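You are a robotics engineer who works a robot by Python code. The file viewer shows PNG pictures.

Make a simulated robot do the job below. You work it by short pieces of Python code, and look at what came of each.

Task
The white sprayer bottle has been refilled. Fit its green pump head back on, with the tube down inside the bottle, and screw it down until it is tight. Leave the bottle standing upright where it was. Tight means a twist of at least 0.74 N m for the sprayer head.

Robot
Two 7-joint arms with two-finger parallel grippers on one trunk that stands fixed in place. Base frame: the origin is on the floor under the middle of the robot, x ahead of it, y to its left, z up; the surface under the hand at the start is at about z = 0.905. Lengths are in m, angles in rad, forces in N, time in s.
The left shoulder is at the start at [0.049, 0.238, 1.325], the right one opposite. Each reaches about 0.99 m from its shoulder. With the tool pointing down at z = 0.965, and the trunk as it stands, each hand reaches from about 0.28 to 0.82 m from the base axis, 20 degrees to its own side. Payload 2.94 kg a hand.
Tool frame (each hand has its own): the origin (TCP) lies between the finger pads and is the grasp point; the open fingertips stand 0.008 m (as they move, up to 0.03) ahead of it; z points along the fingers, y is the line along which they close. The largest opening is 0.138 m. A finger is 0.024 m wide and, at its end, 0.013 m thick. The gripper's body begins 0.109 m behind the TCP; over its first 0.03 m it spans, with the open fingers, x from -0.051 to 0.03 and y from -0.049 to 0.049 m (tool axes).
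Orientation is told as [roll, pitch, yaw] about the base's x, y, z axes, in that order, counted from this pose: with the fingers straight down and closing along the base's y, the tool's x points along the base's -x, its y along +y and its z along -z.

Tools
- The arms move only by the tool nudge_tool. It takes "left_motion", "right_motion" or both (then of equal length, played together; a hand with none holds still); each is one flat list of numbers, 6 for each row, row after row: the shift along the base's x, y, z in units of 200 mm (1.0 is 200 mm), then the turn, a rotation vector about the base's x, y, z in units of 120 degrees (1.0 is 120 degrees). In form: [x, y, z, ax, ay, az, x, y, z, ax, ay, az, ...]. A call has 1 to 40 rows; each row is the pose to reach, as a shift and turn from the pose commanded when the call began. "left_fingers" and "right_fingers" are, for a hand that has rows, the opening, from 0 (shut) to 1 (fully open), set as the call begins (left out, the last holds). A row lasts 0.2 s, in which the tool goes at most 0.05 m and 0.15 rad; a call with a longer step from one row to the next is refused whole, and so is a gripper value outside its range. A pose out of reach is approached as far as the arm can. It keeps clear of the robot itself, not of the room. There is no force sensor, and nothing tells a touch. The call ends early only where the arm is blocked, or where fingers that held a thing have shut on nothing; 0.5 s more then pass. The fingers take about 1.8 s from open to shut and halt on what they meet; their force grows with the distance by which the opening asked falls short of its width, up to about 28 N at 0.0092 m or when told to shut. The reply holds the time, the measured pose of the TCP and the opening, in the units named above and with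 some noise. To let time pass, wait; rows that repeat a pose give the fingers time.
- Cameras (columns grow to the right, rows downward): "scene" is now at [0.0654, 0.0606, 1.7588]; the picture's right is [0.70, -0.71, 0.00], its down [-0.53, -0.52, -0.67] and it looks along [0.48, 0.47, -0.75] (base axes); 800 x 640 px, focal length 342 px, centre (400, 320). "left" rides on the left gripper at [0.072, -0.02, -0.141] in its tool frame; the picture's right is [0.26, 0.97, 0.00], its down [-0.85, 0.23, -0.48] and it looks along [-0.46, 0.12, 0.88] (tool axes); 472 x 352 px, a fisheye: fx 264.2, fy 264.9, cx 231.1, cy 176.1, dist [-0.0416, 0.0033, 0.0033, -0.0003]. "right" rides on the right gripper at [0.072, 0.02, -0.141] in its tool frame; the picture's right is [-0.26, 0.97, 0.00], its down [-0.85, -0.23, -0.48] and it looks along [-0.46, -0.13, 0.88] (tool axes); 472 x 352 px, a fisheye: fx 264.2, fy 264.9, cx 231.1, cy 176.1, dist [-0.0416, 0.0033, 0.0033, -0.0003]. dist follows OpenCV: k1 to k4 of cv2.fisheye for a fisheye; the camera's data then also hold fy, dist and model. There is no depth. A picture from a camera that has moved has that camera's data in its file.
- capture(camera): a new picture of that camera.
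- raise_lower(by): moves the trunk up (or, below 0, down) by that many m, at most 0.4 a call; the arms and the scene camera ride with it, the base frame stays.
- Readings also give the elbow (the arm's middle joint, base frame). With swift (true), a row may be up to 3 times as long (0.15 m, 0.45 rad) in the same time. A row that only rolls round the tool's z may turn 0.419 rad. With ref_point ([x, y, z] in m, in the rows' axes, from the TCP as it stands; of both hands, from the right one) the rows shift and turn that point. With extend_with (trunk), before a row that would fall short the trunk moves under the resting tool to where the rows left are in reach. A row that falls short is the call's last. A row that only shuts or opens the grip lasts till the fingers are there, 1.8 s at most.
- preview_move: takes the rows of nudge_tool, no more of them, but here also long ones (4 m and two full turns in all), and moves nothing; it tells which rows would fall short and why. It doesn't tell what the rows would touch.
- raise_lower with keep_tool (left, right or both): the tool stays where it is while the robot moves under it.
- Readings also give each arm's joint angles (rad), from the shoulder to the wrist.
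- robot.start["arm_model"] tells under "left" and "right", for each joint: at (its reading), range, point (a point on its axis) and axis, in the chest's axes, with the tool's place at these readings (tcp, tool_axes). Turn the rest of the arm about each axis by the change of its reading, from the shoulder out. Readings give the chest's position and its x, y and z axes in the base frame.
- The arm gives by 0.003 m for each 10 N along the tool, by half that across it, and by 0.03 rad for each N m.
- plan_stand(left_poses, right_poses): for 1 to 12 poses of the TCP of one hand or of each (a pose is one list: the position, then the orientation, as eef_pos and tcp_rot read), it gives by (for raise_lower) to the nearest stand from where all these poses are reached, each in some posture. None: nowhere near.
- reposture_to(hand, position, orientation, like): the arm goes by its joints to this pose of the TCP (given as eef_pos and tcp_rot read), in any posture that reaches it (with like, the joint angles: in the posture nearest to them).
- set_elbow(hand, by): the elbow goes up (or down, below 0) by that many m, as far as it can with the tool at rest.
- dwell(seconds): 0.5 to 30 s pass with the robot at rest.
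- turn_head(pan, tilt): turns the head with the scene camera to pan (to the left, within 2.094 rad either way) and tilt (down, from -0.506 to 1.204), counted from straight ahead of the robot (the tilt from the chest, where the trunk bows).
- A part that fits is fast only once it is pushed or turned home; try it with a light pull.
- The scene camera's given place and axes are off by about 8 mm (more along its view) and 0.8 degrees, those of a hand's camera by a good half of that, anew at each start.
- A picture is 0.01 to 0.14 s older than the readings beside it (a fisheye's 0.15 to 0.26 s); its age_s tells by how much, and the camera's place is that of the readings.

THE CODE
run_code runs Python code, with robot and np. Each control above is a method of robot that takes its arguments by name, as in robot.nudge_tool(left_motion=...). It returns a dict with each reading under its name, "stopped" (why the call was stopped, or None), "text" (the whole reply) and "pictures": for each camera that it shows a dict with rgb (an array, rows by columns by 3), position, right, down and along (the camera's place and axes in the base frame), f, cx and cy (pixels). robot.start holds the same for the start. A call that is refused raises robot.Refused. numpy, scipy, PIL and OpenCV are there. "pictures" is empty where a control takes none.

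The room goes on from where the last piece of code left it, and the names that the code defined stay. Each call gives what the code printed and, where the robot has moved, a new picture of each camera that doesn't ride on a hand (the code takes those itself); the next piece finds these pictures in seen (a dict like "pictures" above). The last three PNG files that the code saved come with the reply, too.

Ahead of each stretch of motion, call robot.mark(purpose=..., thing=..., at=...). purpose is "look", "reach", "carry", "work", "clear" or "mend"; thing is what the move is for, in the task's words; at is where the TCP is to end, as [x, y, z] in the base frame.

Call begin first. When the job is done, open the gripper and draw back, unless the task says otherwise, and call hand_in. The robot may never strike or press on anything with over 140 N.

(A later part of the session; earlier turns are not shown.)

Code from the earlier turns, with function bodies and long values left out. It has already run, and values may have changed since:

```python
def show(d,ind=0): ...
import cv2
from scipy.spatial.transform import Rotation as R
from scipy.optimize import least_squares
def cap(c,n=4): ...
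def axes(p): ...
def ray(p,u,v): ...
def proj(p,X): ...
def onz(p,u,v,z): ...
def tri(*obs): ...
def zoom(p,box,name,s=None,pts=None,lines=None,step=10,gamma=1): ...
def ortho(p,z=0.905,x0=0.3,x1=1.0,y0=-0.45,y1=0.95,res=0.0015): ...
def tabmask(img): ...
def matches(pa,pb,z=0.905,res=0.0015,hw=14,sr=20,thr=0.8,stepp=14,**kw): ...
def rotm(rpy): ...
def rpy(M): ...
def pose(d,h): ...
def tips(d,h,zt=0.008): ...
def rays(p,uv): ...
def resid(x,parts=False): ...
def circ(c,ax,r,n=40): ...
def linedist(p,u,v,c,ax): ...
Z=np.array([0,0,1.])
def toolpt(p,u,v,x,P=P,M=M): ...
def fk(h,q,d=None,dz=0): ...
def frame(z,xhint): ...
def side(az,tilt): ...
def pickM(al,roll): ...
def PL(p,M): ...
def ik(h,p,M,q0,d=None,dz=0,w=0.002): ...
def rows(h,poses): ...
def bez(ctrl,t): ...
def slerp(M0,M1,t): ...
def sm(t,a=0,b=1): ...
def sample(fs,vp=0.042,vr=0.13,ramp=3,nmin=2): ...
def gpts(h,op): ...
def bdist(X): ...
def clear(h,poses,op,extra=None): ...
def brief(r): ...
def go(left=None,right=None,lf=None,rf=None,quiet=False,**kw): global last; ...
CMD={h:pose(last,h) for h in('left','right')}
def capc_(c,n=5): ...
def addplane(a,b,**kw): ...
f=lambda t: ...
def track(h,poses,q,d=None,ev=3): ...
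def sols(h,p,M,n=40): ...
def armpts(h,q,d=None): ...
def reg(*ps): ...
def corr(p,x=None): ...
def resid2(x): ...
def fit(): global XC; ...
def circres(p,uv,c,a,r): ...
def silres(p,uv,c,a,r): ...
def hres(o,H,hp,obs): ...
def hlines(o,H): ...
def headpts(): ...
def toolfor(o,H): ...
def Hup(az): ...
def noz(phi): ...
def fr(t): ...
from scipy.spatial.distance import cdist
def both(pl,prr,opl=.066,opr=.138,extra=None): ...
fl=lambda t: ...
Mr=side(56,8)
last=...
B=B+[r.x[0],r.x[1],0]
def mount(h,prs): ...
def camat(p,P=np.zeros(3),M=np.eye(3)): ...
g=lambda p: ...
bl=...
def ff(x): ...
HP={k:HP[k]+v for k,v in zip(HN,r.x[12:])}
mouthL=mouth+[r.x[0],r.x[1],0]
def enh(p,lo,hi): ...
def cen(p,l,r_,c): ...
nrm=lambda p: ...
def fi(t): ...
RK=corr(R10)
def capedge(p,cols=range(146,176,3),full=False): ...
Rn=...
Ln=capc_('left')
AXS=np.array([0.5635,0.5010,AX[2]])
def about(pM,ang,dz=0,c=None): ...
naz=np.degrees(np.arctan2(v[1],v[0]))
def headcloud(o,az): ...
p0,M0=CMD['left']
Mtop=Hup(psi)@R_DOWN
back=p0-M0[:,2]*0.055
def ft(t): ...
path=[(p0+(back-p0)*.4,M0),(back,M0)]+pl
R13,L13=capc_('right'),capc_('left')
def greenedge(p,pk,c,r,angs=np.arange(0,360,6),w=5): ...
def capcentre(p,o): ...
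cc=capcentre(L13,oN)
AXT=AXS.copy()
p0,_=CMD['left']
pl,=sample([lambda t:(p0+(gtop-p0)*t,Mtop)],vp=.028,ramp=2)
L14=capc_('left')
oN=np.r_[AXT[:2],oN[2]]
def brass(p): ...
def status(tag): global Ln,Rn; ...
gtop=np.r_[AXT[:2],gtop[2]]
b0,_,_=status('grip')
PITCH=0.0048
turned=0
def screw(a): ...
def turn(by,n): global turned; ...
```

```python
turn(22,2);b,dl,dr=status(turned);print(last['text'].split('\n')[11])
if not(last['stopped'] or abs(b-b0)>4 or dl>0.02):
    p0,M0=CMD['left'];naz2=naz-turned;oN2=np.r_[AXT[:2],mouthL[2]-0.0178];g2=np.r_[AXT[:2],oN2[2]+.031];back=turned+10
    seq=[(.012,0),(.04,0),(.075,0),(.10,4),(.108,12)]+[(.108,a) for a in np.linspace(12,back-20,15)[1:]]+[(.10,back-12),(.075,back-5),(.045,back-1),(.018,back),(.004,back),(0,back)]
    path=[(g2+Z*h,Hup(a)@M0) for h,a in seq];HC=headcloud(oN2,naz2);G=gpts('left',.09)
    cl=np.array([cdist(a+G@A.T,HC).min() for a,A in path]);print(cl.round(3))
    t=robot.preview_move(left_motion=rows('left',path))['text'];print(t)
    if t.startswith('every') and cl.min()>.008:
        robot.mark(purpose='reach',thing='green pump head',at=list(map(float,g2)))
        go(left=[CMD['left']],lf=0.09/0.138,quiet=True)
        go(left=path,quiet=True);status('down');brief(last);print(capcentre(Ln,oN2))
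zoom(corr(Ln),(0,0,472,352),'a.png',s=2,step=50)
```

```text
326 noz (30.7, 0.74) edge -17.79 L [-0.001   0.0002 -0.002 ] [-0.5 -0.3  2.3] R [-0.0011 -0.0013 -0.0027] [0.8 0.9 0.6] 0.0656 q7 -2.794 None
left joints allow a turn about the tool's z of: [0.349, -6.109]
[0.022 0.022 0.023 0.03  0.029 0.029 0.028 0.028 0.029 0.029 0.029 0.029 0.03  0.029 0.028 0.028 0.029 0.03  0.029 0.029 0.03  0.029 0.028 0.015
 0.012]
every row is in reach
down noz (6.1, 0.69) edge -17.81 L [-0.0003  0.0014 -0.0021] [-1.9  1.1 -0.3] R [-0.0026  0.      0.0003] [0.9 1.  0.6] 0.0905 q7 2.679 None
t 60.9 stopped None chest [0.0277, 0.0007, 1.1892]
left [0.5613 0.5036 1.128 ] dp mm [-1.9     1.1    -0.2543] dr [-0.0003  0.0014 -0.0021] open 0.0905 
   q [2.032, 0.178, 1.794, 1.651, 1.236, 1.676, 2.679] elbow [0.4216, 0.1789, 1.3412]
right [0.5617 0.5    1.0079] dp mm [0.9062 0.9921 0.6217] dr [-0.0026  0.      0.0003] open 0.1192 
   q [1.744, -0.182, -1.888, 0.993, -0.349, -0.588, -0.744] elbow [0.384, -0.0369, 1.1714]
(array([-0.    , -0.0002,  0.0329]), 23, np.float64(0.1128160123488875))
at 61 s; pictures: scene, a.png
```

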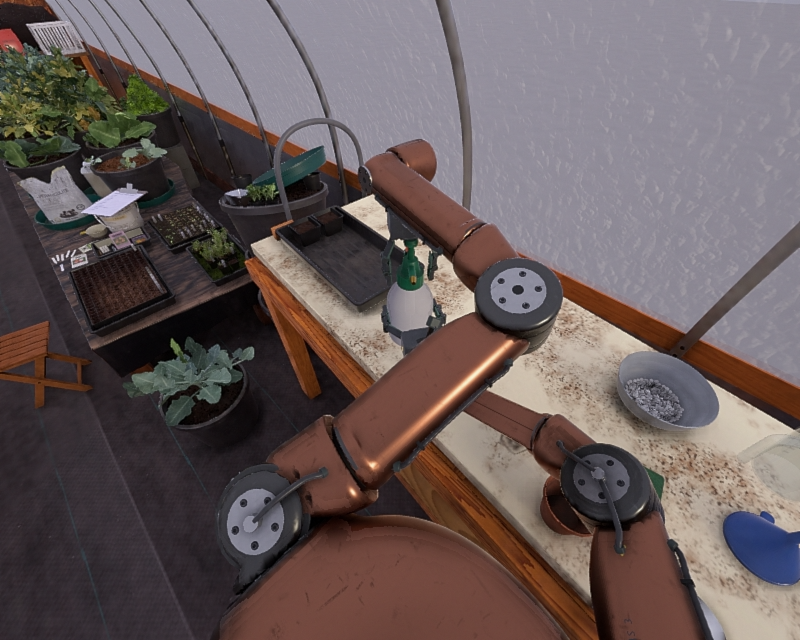

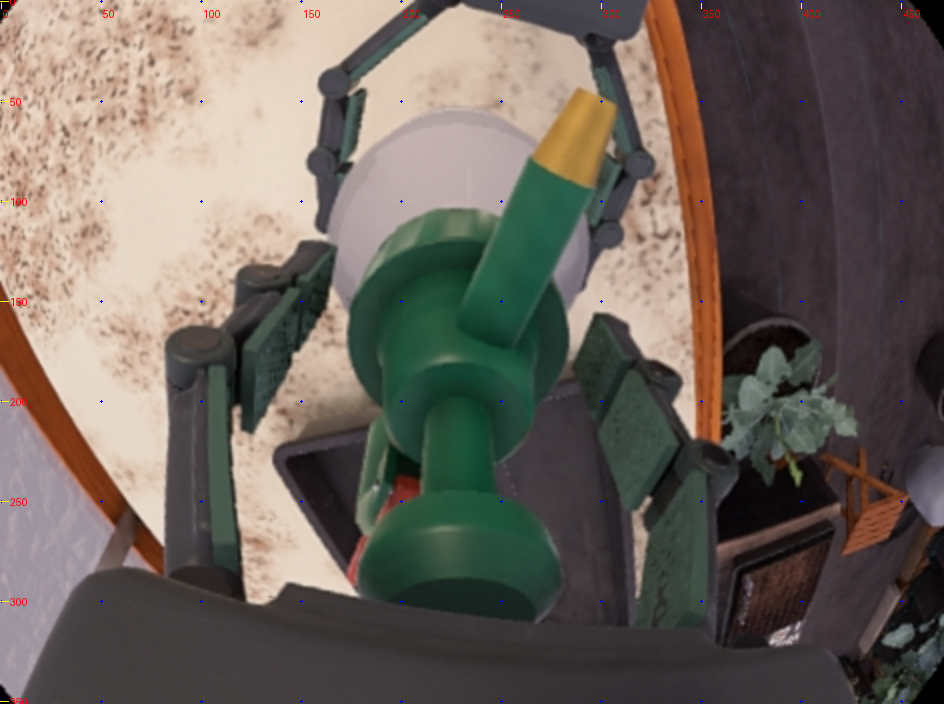

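```python
gtop,Mtop=CMD['left'];total=55+turned;turned=0;PITCH=0.004
robot.mark(purpose='work',thing='green pump head',at=list(map(float,gtop-Z*.003)))
go(left=[(gtop,Mtop)],lf=0.061/0.138,quiet=True);b0,_,_=status('grip')
for k in range(8):
    turn(41,3);b,dl,dr=status(turned)
    if last['stopped'] or abs(b-b0)>3 or dl>0.012 or dr<-0.012: break
zoom(corr(Ln),(0,0,472,352),'a.png',s=2,step=50)
zoom(enh(corr(Rn),0,200),(0,0,472,352),'b.png',step=50)
```

```text
grip noz (7.3, 0.75) edge -17.81 L [-0.0014 -0.0003 -0.0021] [-0.4  1.1  1. ] R [-0.0031 -0.0008  0.0014] [0.7 1.1 0.7] 0.0655 q7 2.679 None
41 noz (7.2, 0.74) edge -18.21 L [ 0.0012 -0.0007  0.0055] [ 0.1  0.1 -0.4] R [-0.0028 -0.0003 -0.0017] [0.7 1.  0.7] 0.0655 q7 1.997 None
82 noz (7.5, 0.67) edge -18.62 L [-0.0027 -0.0054  0.0031] [ 1.4 -0.5 -0.1] R [-0.0005 -0.0023  0.0014] [0.7 1.1 0.7] 0.0655 q7 1.309 None
123 noz (7.0, 0.74) edge -19.05 L [-0.0033 -0.0025  0.0027] [ 0.9 -1.  -0.1] R [-0.0022 -0.0012  0.0014] [0.8 1.2 0.7] 0.0655 q7 0.641 None
164 noz (-4.0, 0.54) edge -19.42 L [ 0.0026 -0.0082  0.0182] [-0.1  1.9  0.4] R [-0.0018 -0.0006 -0.0197] [1.  0.7 0.6] 0.0652 q7 -0.003 None
at 67 s; pictures: scene, a.png, b.png
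```

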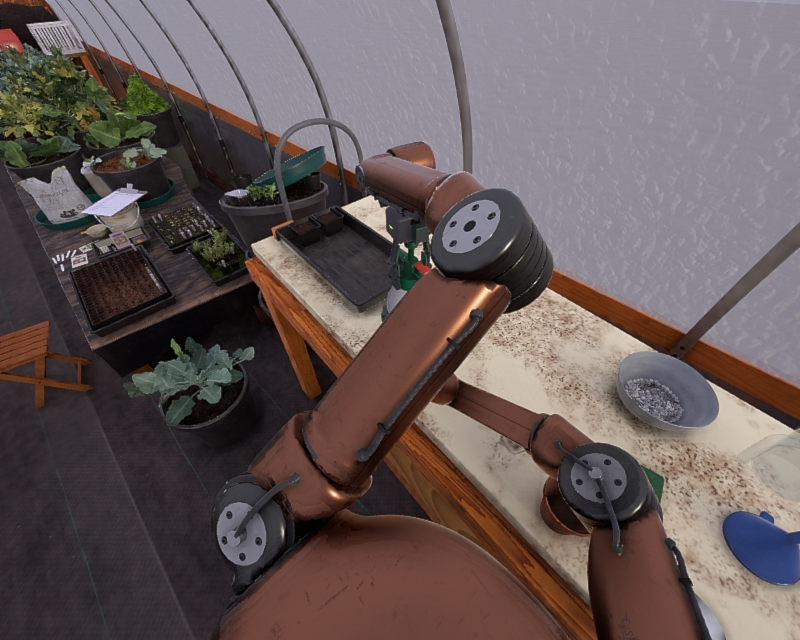

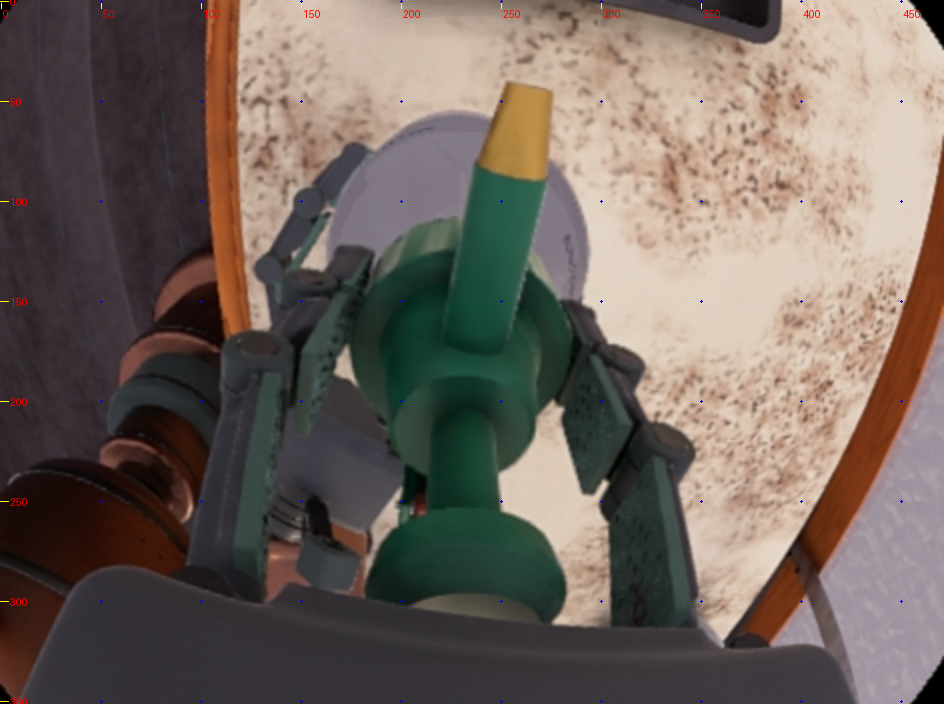

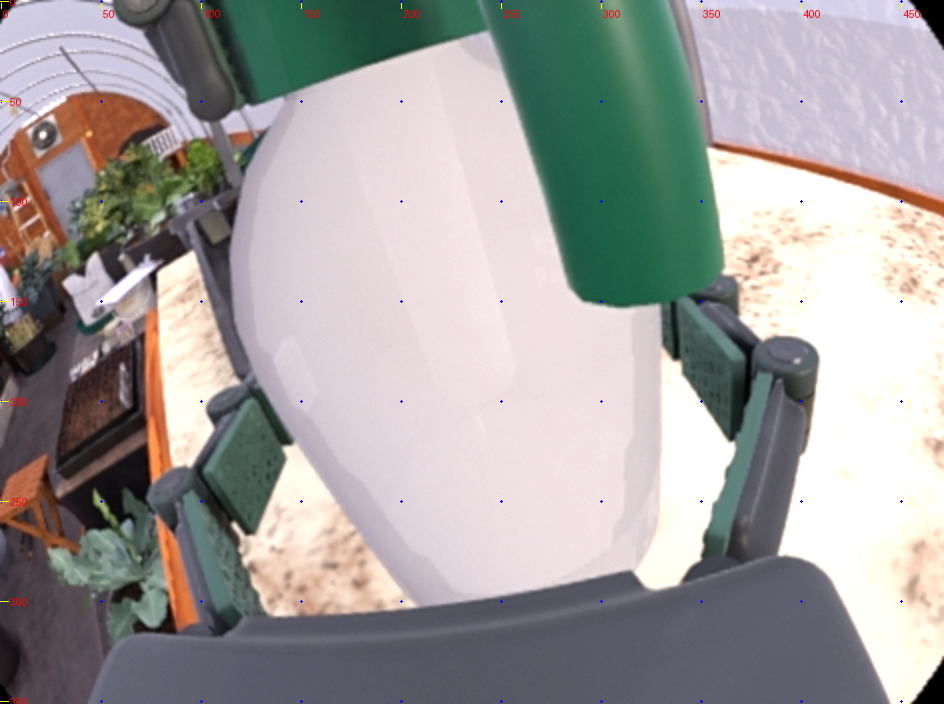

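```python
def bgrot(pa,pb):
    ga,gb=g(pa),g(pb);m=np.zeros_like(ga);m[45:150,5:95]=255;m[62:105,385:465]=255;m[150:260,5:70]=255;m[105:165,400:465]=255;m[200:270,440:468]=255
    n=lambda I:np.clip(128+40*(I-cv2.GaussianBlur(I,(0,0),6))/np.sqrt(cv2.GaussianBlur((I-cv2.GaussianBlur(I,(0,0),6))**2,(0,0),8)+9),0,255).astype(np.uint8)
    ga,gb=n(ga.astype(np.float32)),n(gb.astype(np.float32))
    p1=cv2.goodFeaturesToTrack(ga,80,0.05,6,mask=m);p2,ok,_=cv2.calcOpticalFlowPyrLK(ga,gb,p1,None,winSize=(15,15),maxLevel=2);ok=ok[:,0]>0
    a,b=rays(RK,p1[ok,0]),rays(RK,p2[ok,0])
    return least_squares(lambda x:(R.from_rotvec(x).apply(b)-a).ravel()*264,[0,0,0],loss='cauchy',f_scale=.7).x
print('bg',bgrot(R13,Rn),capcentre(Ln,np.r_[AXT[:2],mouthL[2]-.0194]))
robot.mark(purpose='work',thing='green pump head',at=list(map(float,CMD['left'][0])))
for k in range(7):
    go(left=[screw(turned+a) for a in((0.5,2,4.5) if k==0 else (2.2,4.5))],lf=0,quiet=True);turned+=4.5
    b,dl,dr=status(turned);bg=bgrot(R13,Rn);print('   bg',bg,'torque L/R/bg',np.round([dl/.03,-dr/.03,-bg[2]/.03],2))
    if last['stopped'] or (dl-dr-bg[2])/3>0.032 or b<-22: break
zoom(corr(Ln),(0,0,472,352),'a.png',s=2,step=50)
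zoom(enh(corr(Rn),0,200),(0,0,472,352),'b.png',step=50)
```

```text
bg [-0.0004  0.0026 -0.0184] (array([-0.0001, -0.0034,  0.0326]), 10, np.float64(0.30681594573222365))
168.5 noz (-7.1, 0.58) edge -19.44 L [ 0.0016 -0.0093  0.0318] [0.4 1.7 0.7] R [ 0.0004 -0.0026 -0.0367] [ 1.9  0.4 -0.9] 0.0647 q7 -0.063 None
   bg [ 0.0013  0.0034 -0.0359] torque L/R/bg [1.06 1.22 1.2 ]
at 68 s; pictures: scene, a.png, b.png
```

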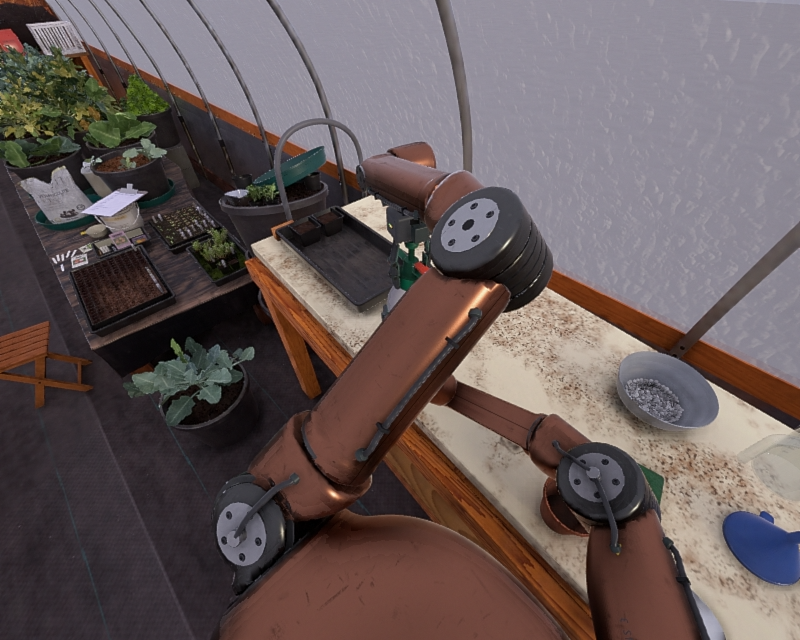

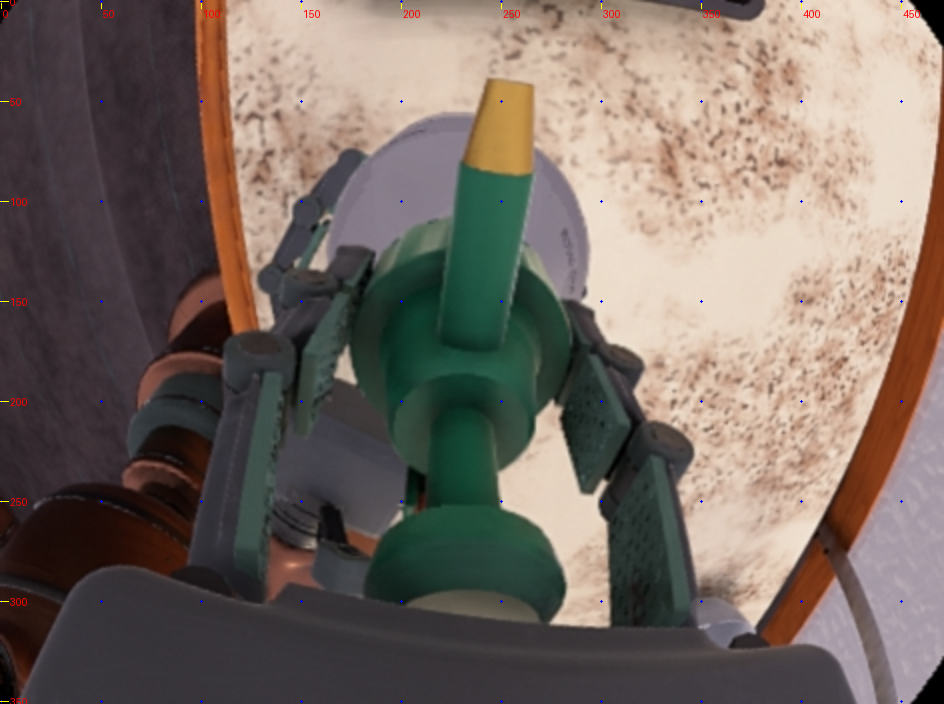

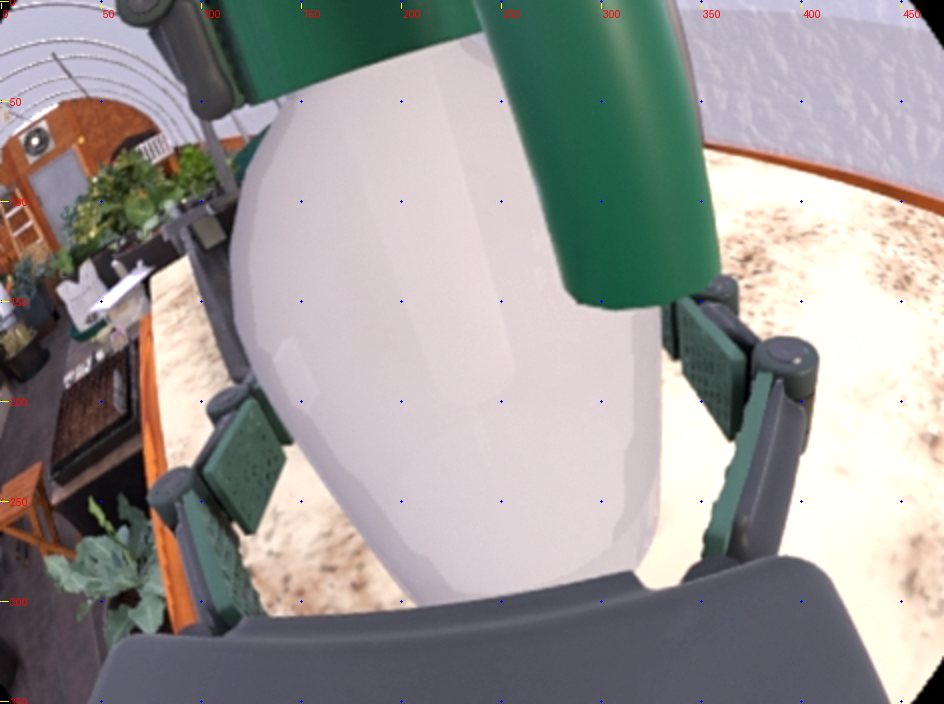

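```python
def hpos(p):
    I=p['rgb'].astype(float);m=np.clip((I[...,1]/(I[...,0]+1)-1.1)/.4,0,1)[90:130,255:400]
    return (m*np.arange(255,400)).sum()/m.sum()
h1=hpos(Rn)
go(left=[screw(turned+a) for a in (1.2,2.4)],lf=0,quiet=True);turned+=2.4
b,dl,dr=status(turned);bg=bgrot(R13,Rn);print('   bg',bg,'torque L/R/bg',np.round([dl/.03,-dr/.03,-bg[2]/.03],2),'handle px',hpos(Rn)-h1)
print(capedge(Rn,range(146,220,6),True))
zoom(enh(corr(Rn),0,200),(0,0,472,352),'b.png',step=50)
```

```text
170.9 noz (-10.4, 0.44) edge -19.47 L [-0.0003 -0.0054  0.0317] [1.  0.1 1.6] R [ 0.0003 -0.0029 -0.0336] [ 1.6  0.3 -0.8] 0.0647 q7 -0.099 None
   bg [ 0.0009  0.0032 -0.0338] torque L/R/bg [1.06 1.12 1.13] handle px -0.15314021594713267
[-19.51 -19.49 -19.46 -19.46 -19.46 -19.47 -19.45 -19.48 -19.49 -19.47 -19.48 -19.55 -19.54]
at 69 s; pictures: scene, b.png
```

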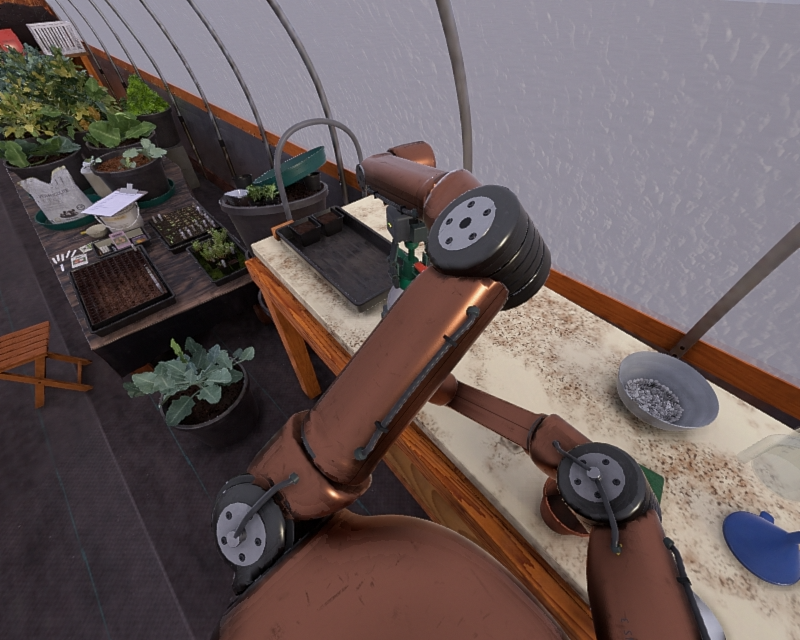

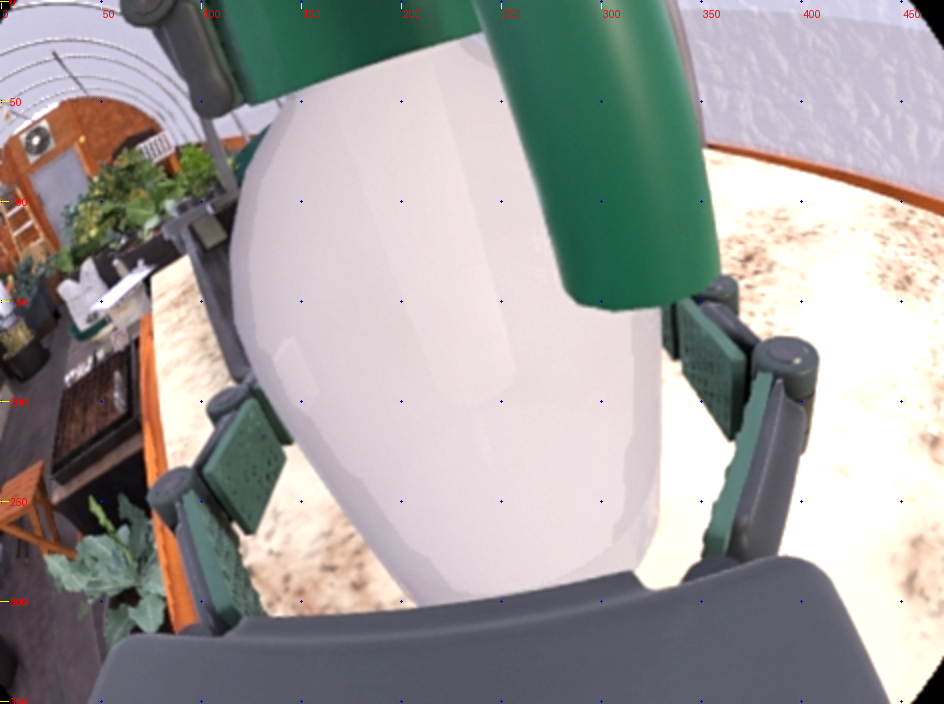

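```python
p0,M0=CMD['left'];M1=Hup(3.2)@M0
robot.mark(purpose='work',thing='green pump head',at=list(map(float,p0+Z*.0035)))
go(left=[(p0+Z*.0015,Hup(1.8)@M0),(p0+Z*.0035,M1)],quiet=True);status('pull')
ce=np.median(capedge(Rn,range(146,220,6),True))
if ce<-19.1:
    p0=CMD['left'][0];up=p0+[-0.04,0.03,0.19]
    pl,=sample([lambda t:(bez([p0,p0+Z*.14,p0+Z*.18,up],t),M1)],vp=.04,ramp=2)
    pr0,_=CMD['right'];prb=pr0-Mr[:,2]*0.17+Z*.0
    prr,=sample([lambda t:(pr0+(prb-pr0)*t,Mr)],vp=.035,ramp=2)
    x=M1[:,0];nz=np.degrees(np.arctan2(x[1],x[0]))+9.5;HC=headcloud(np.r_[AXT[:2],mouthL[2]-.0195],nz)
    c1=min(cdist(a+gpts('left',.1)@A.T,HC).min() for a,A in pl);c2=[cdist(a+gpts('right',.138)@A.T,HC).min() for a,A in [CMD['right']]+prr];print(nz,c1,np.round(c2,3))
    t1=robot.preview_move(left_motion=rows('left',pl))['text'];t2=robot.preview_move(right_motion=rows('right',prr))['text'];print(t1,t2)
    if t1.startswith('every') and t2.startswith('every') and min(c2)>.008:
        robot.mark(purpose='clear',thing='green pump head',at=list(map(float,up)))
        go(left=[CMD['left']],lf=0.1/0.138,quiet=True);go(left=pl,quiet=True);status('left off');print(hpos(Rn)-h1)
        robot.mark(purpose='clear',thing='white sprayer bottle',at=list(map(float,prb)))
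        go(right=[CMD['right']],rf=1,quiet=True);print(last['right_opening'])
        go(right=prr,quiet=True);brief(last)
Rf,Lf,Sf=capc_('right'),capc_('left'),capc_('scene')
zoom(corr(Rf),(0,0,472,352),'a.png',s=3,step=50,lines=bl(B)[2:])
zoom(corr(Lf),(0,0,472,352),'b.png',s=2,step=50)
```

```text
pull noz (-11.5, 0.44) edge -19.48 L [ 0.0042 -0.0028  0.0018] [ 0.6  0.1 -1.8] R [ 0.0026 -0.0011 -0.0088] [-0.7 -1.2 -0.7] 0.0647 q7 -0.077 None
77.21060128523813 0.02518787427468664 [0.022 0.031 0.042 0.043 0.044 0.058 0.074 0.083]
every row is in reach every row is in reach
left off noz (2.5, 0.52) edge -19.4 L [ 0.0011 -0.0026  0.0018] [-1.3 -0.7  0. ] R [-0.0017 -0.0005 -0.0017] [ 0.1  1.2 -0.5] 0.1 q7 -0.01 None
-0.17288164282888374
0.1375
t 76.5 stopped None chest [0.0278, 0.0002, 1.1915]
left [0.5233 0.5316 1.3203] dp mm [ 0.1    -0.9     0.4446] dr [ 0.0009 -0.0004  0.0018] open 0.1 
   q [2.48, 0.485, 1.939, 1.267, 0.731, 1.716, -0.01] elbow [0.3193, 0.2501, 1.5029]
right [0.4647 0.3584 1.0309] dp mm [-1.9561 -1.0431 -0.0378] dr [-0.0027 -0.0002  0.0003] open 0.1375 
   q [1.82, 0.161, -1.929, 1.803, -0.305, -1.047, -0.853] elbow [0.4308, -0.1382, 1.2406]
at 76 s; pictures: scene, a.png, b.png
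```

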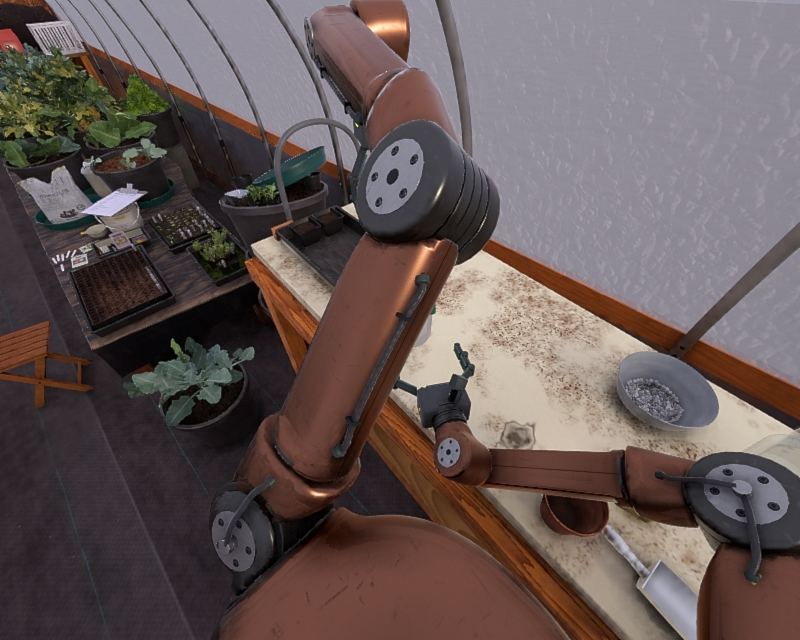

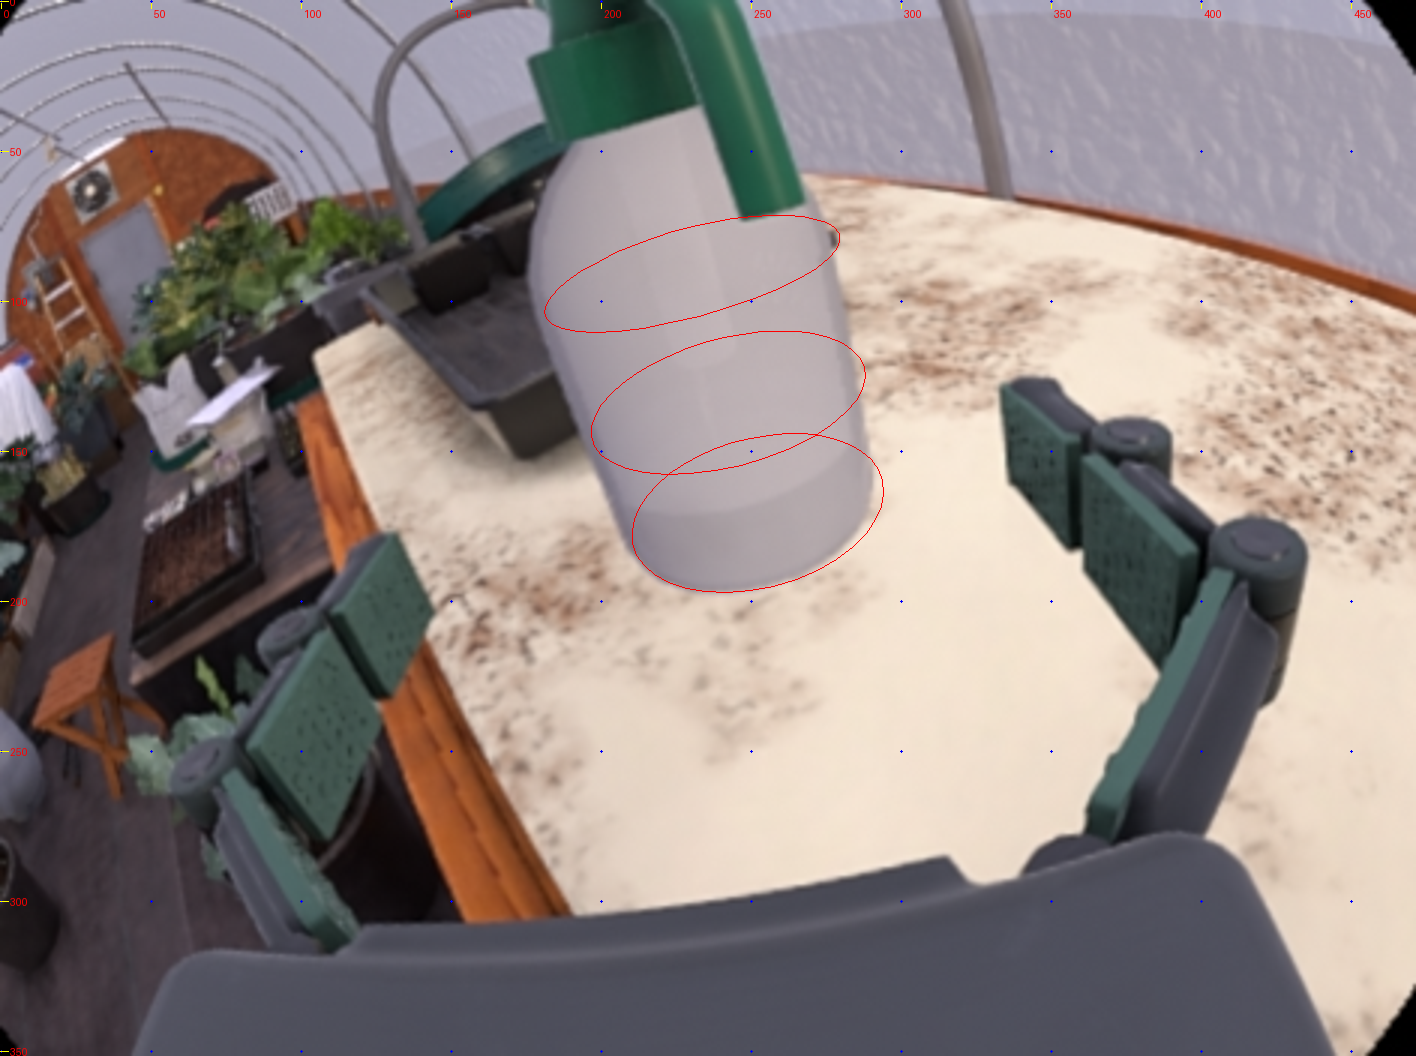

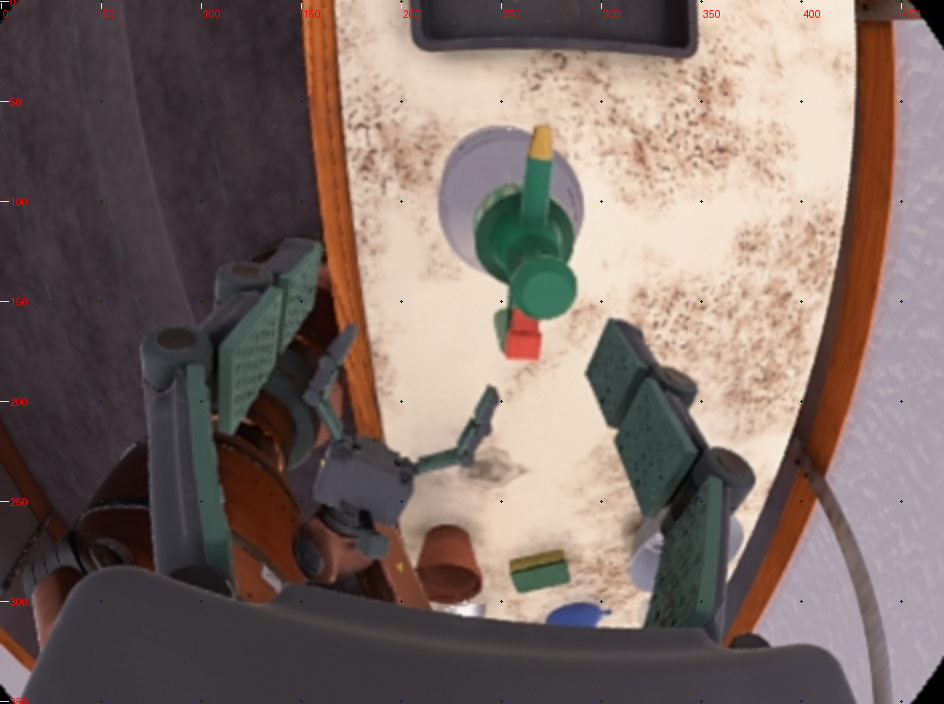

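Request:
hand_in()

```text
Handed in.
```

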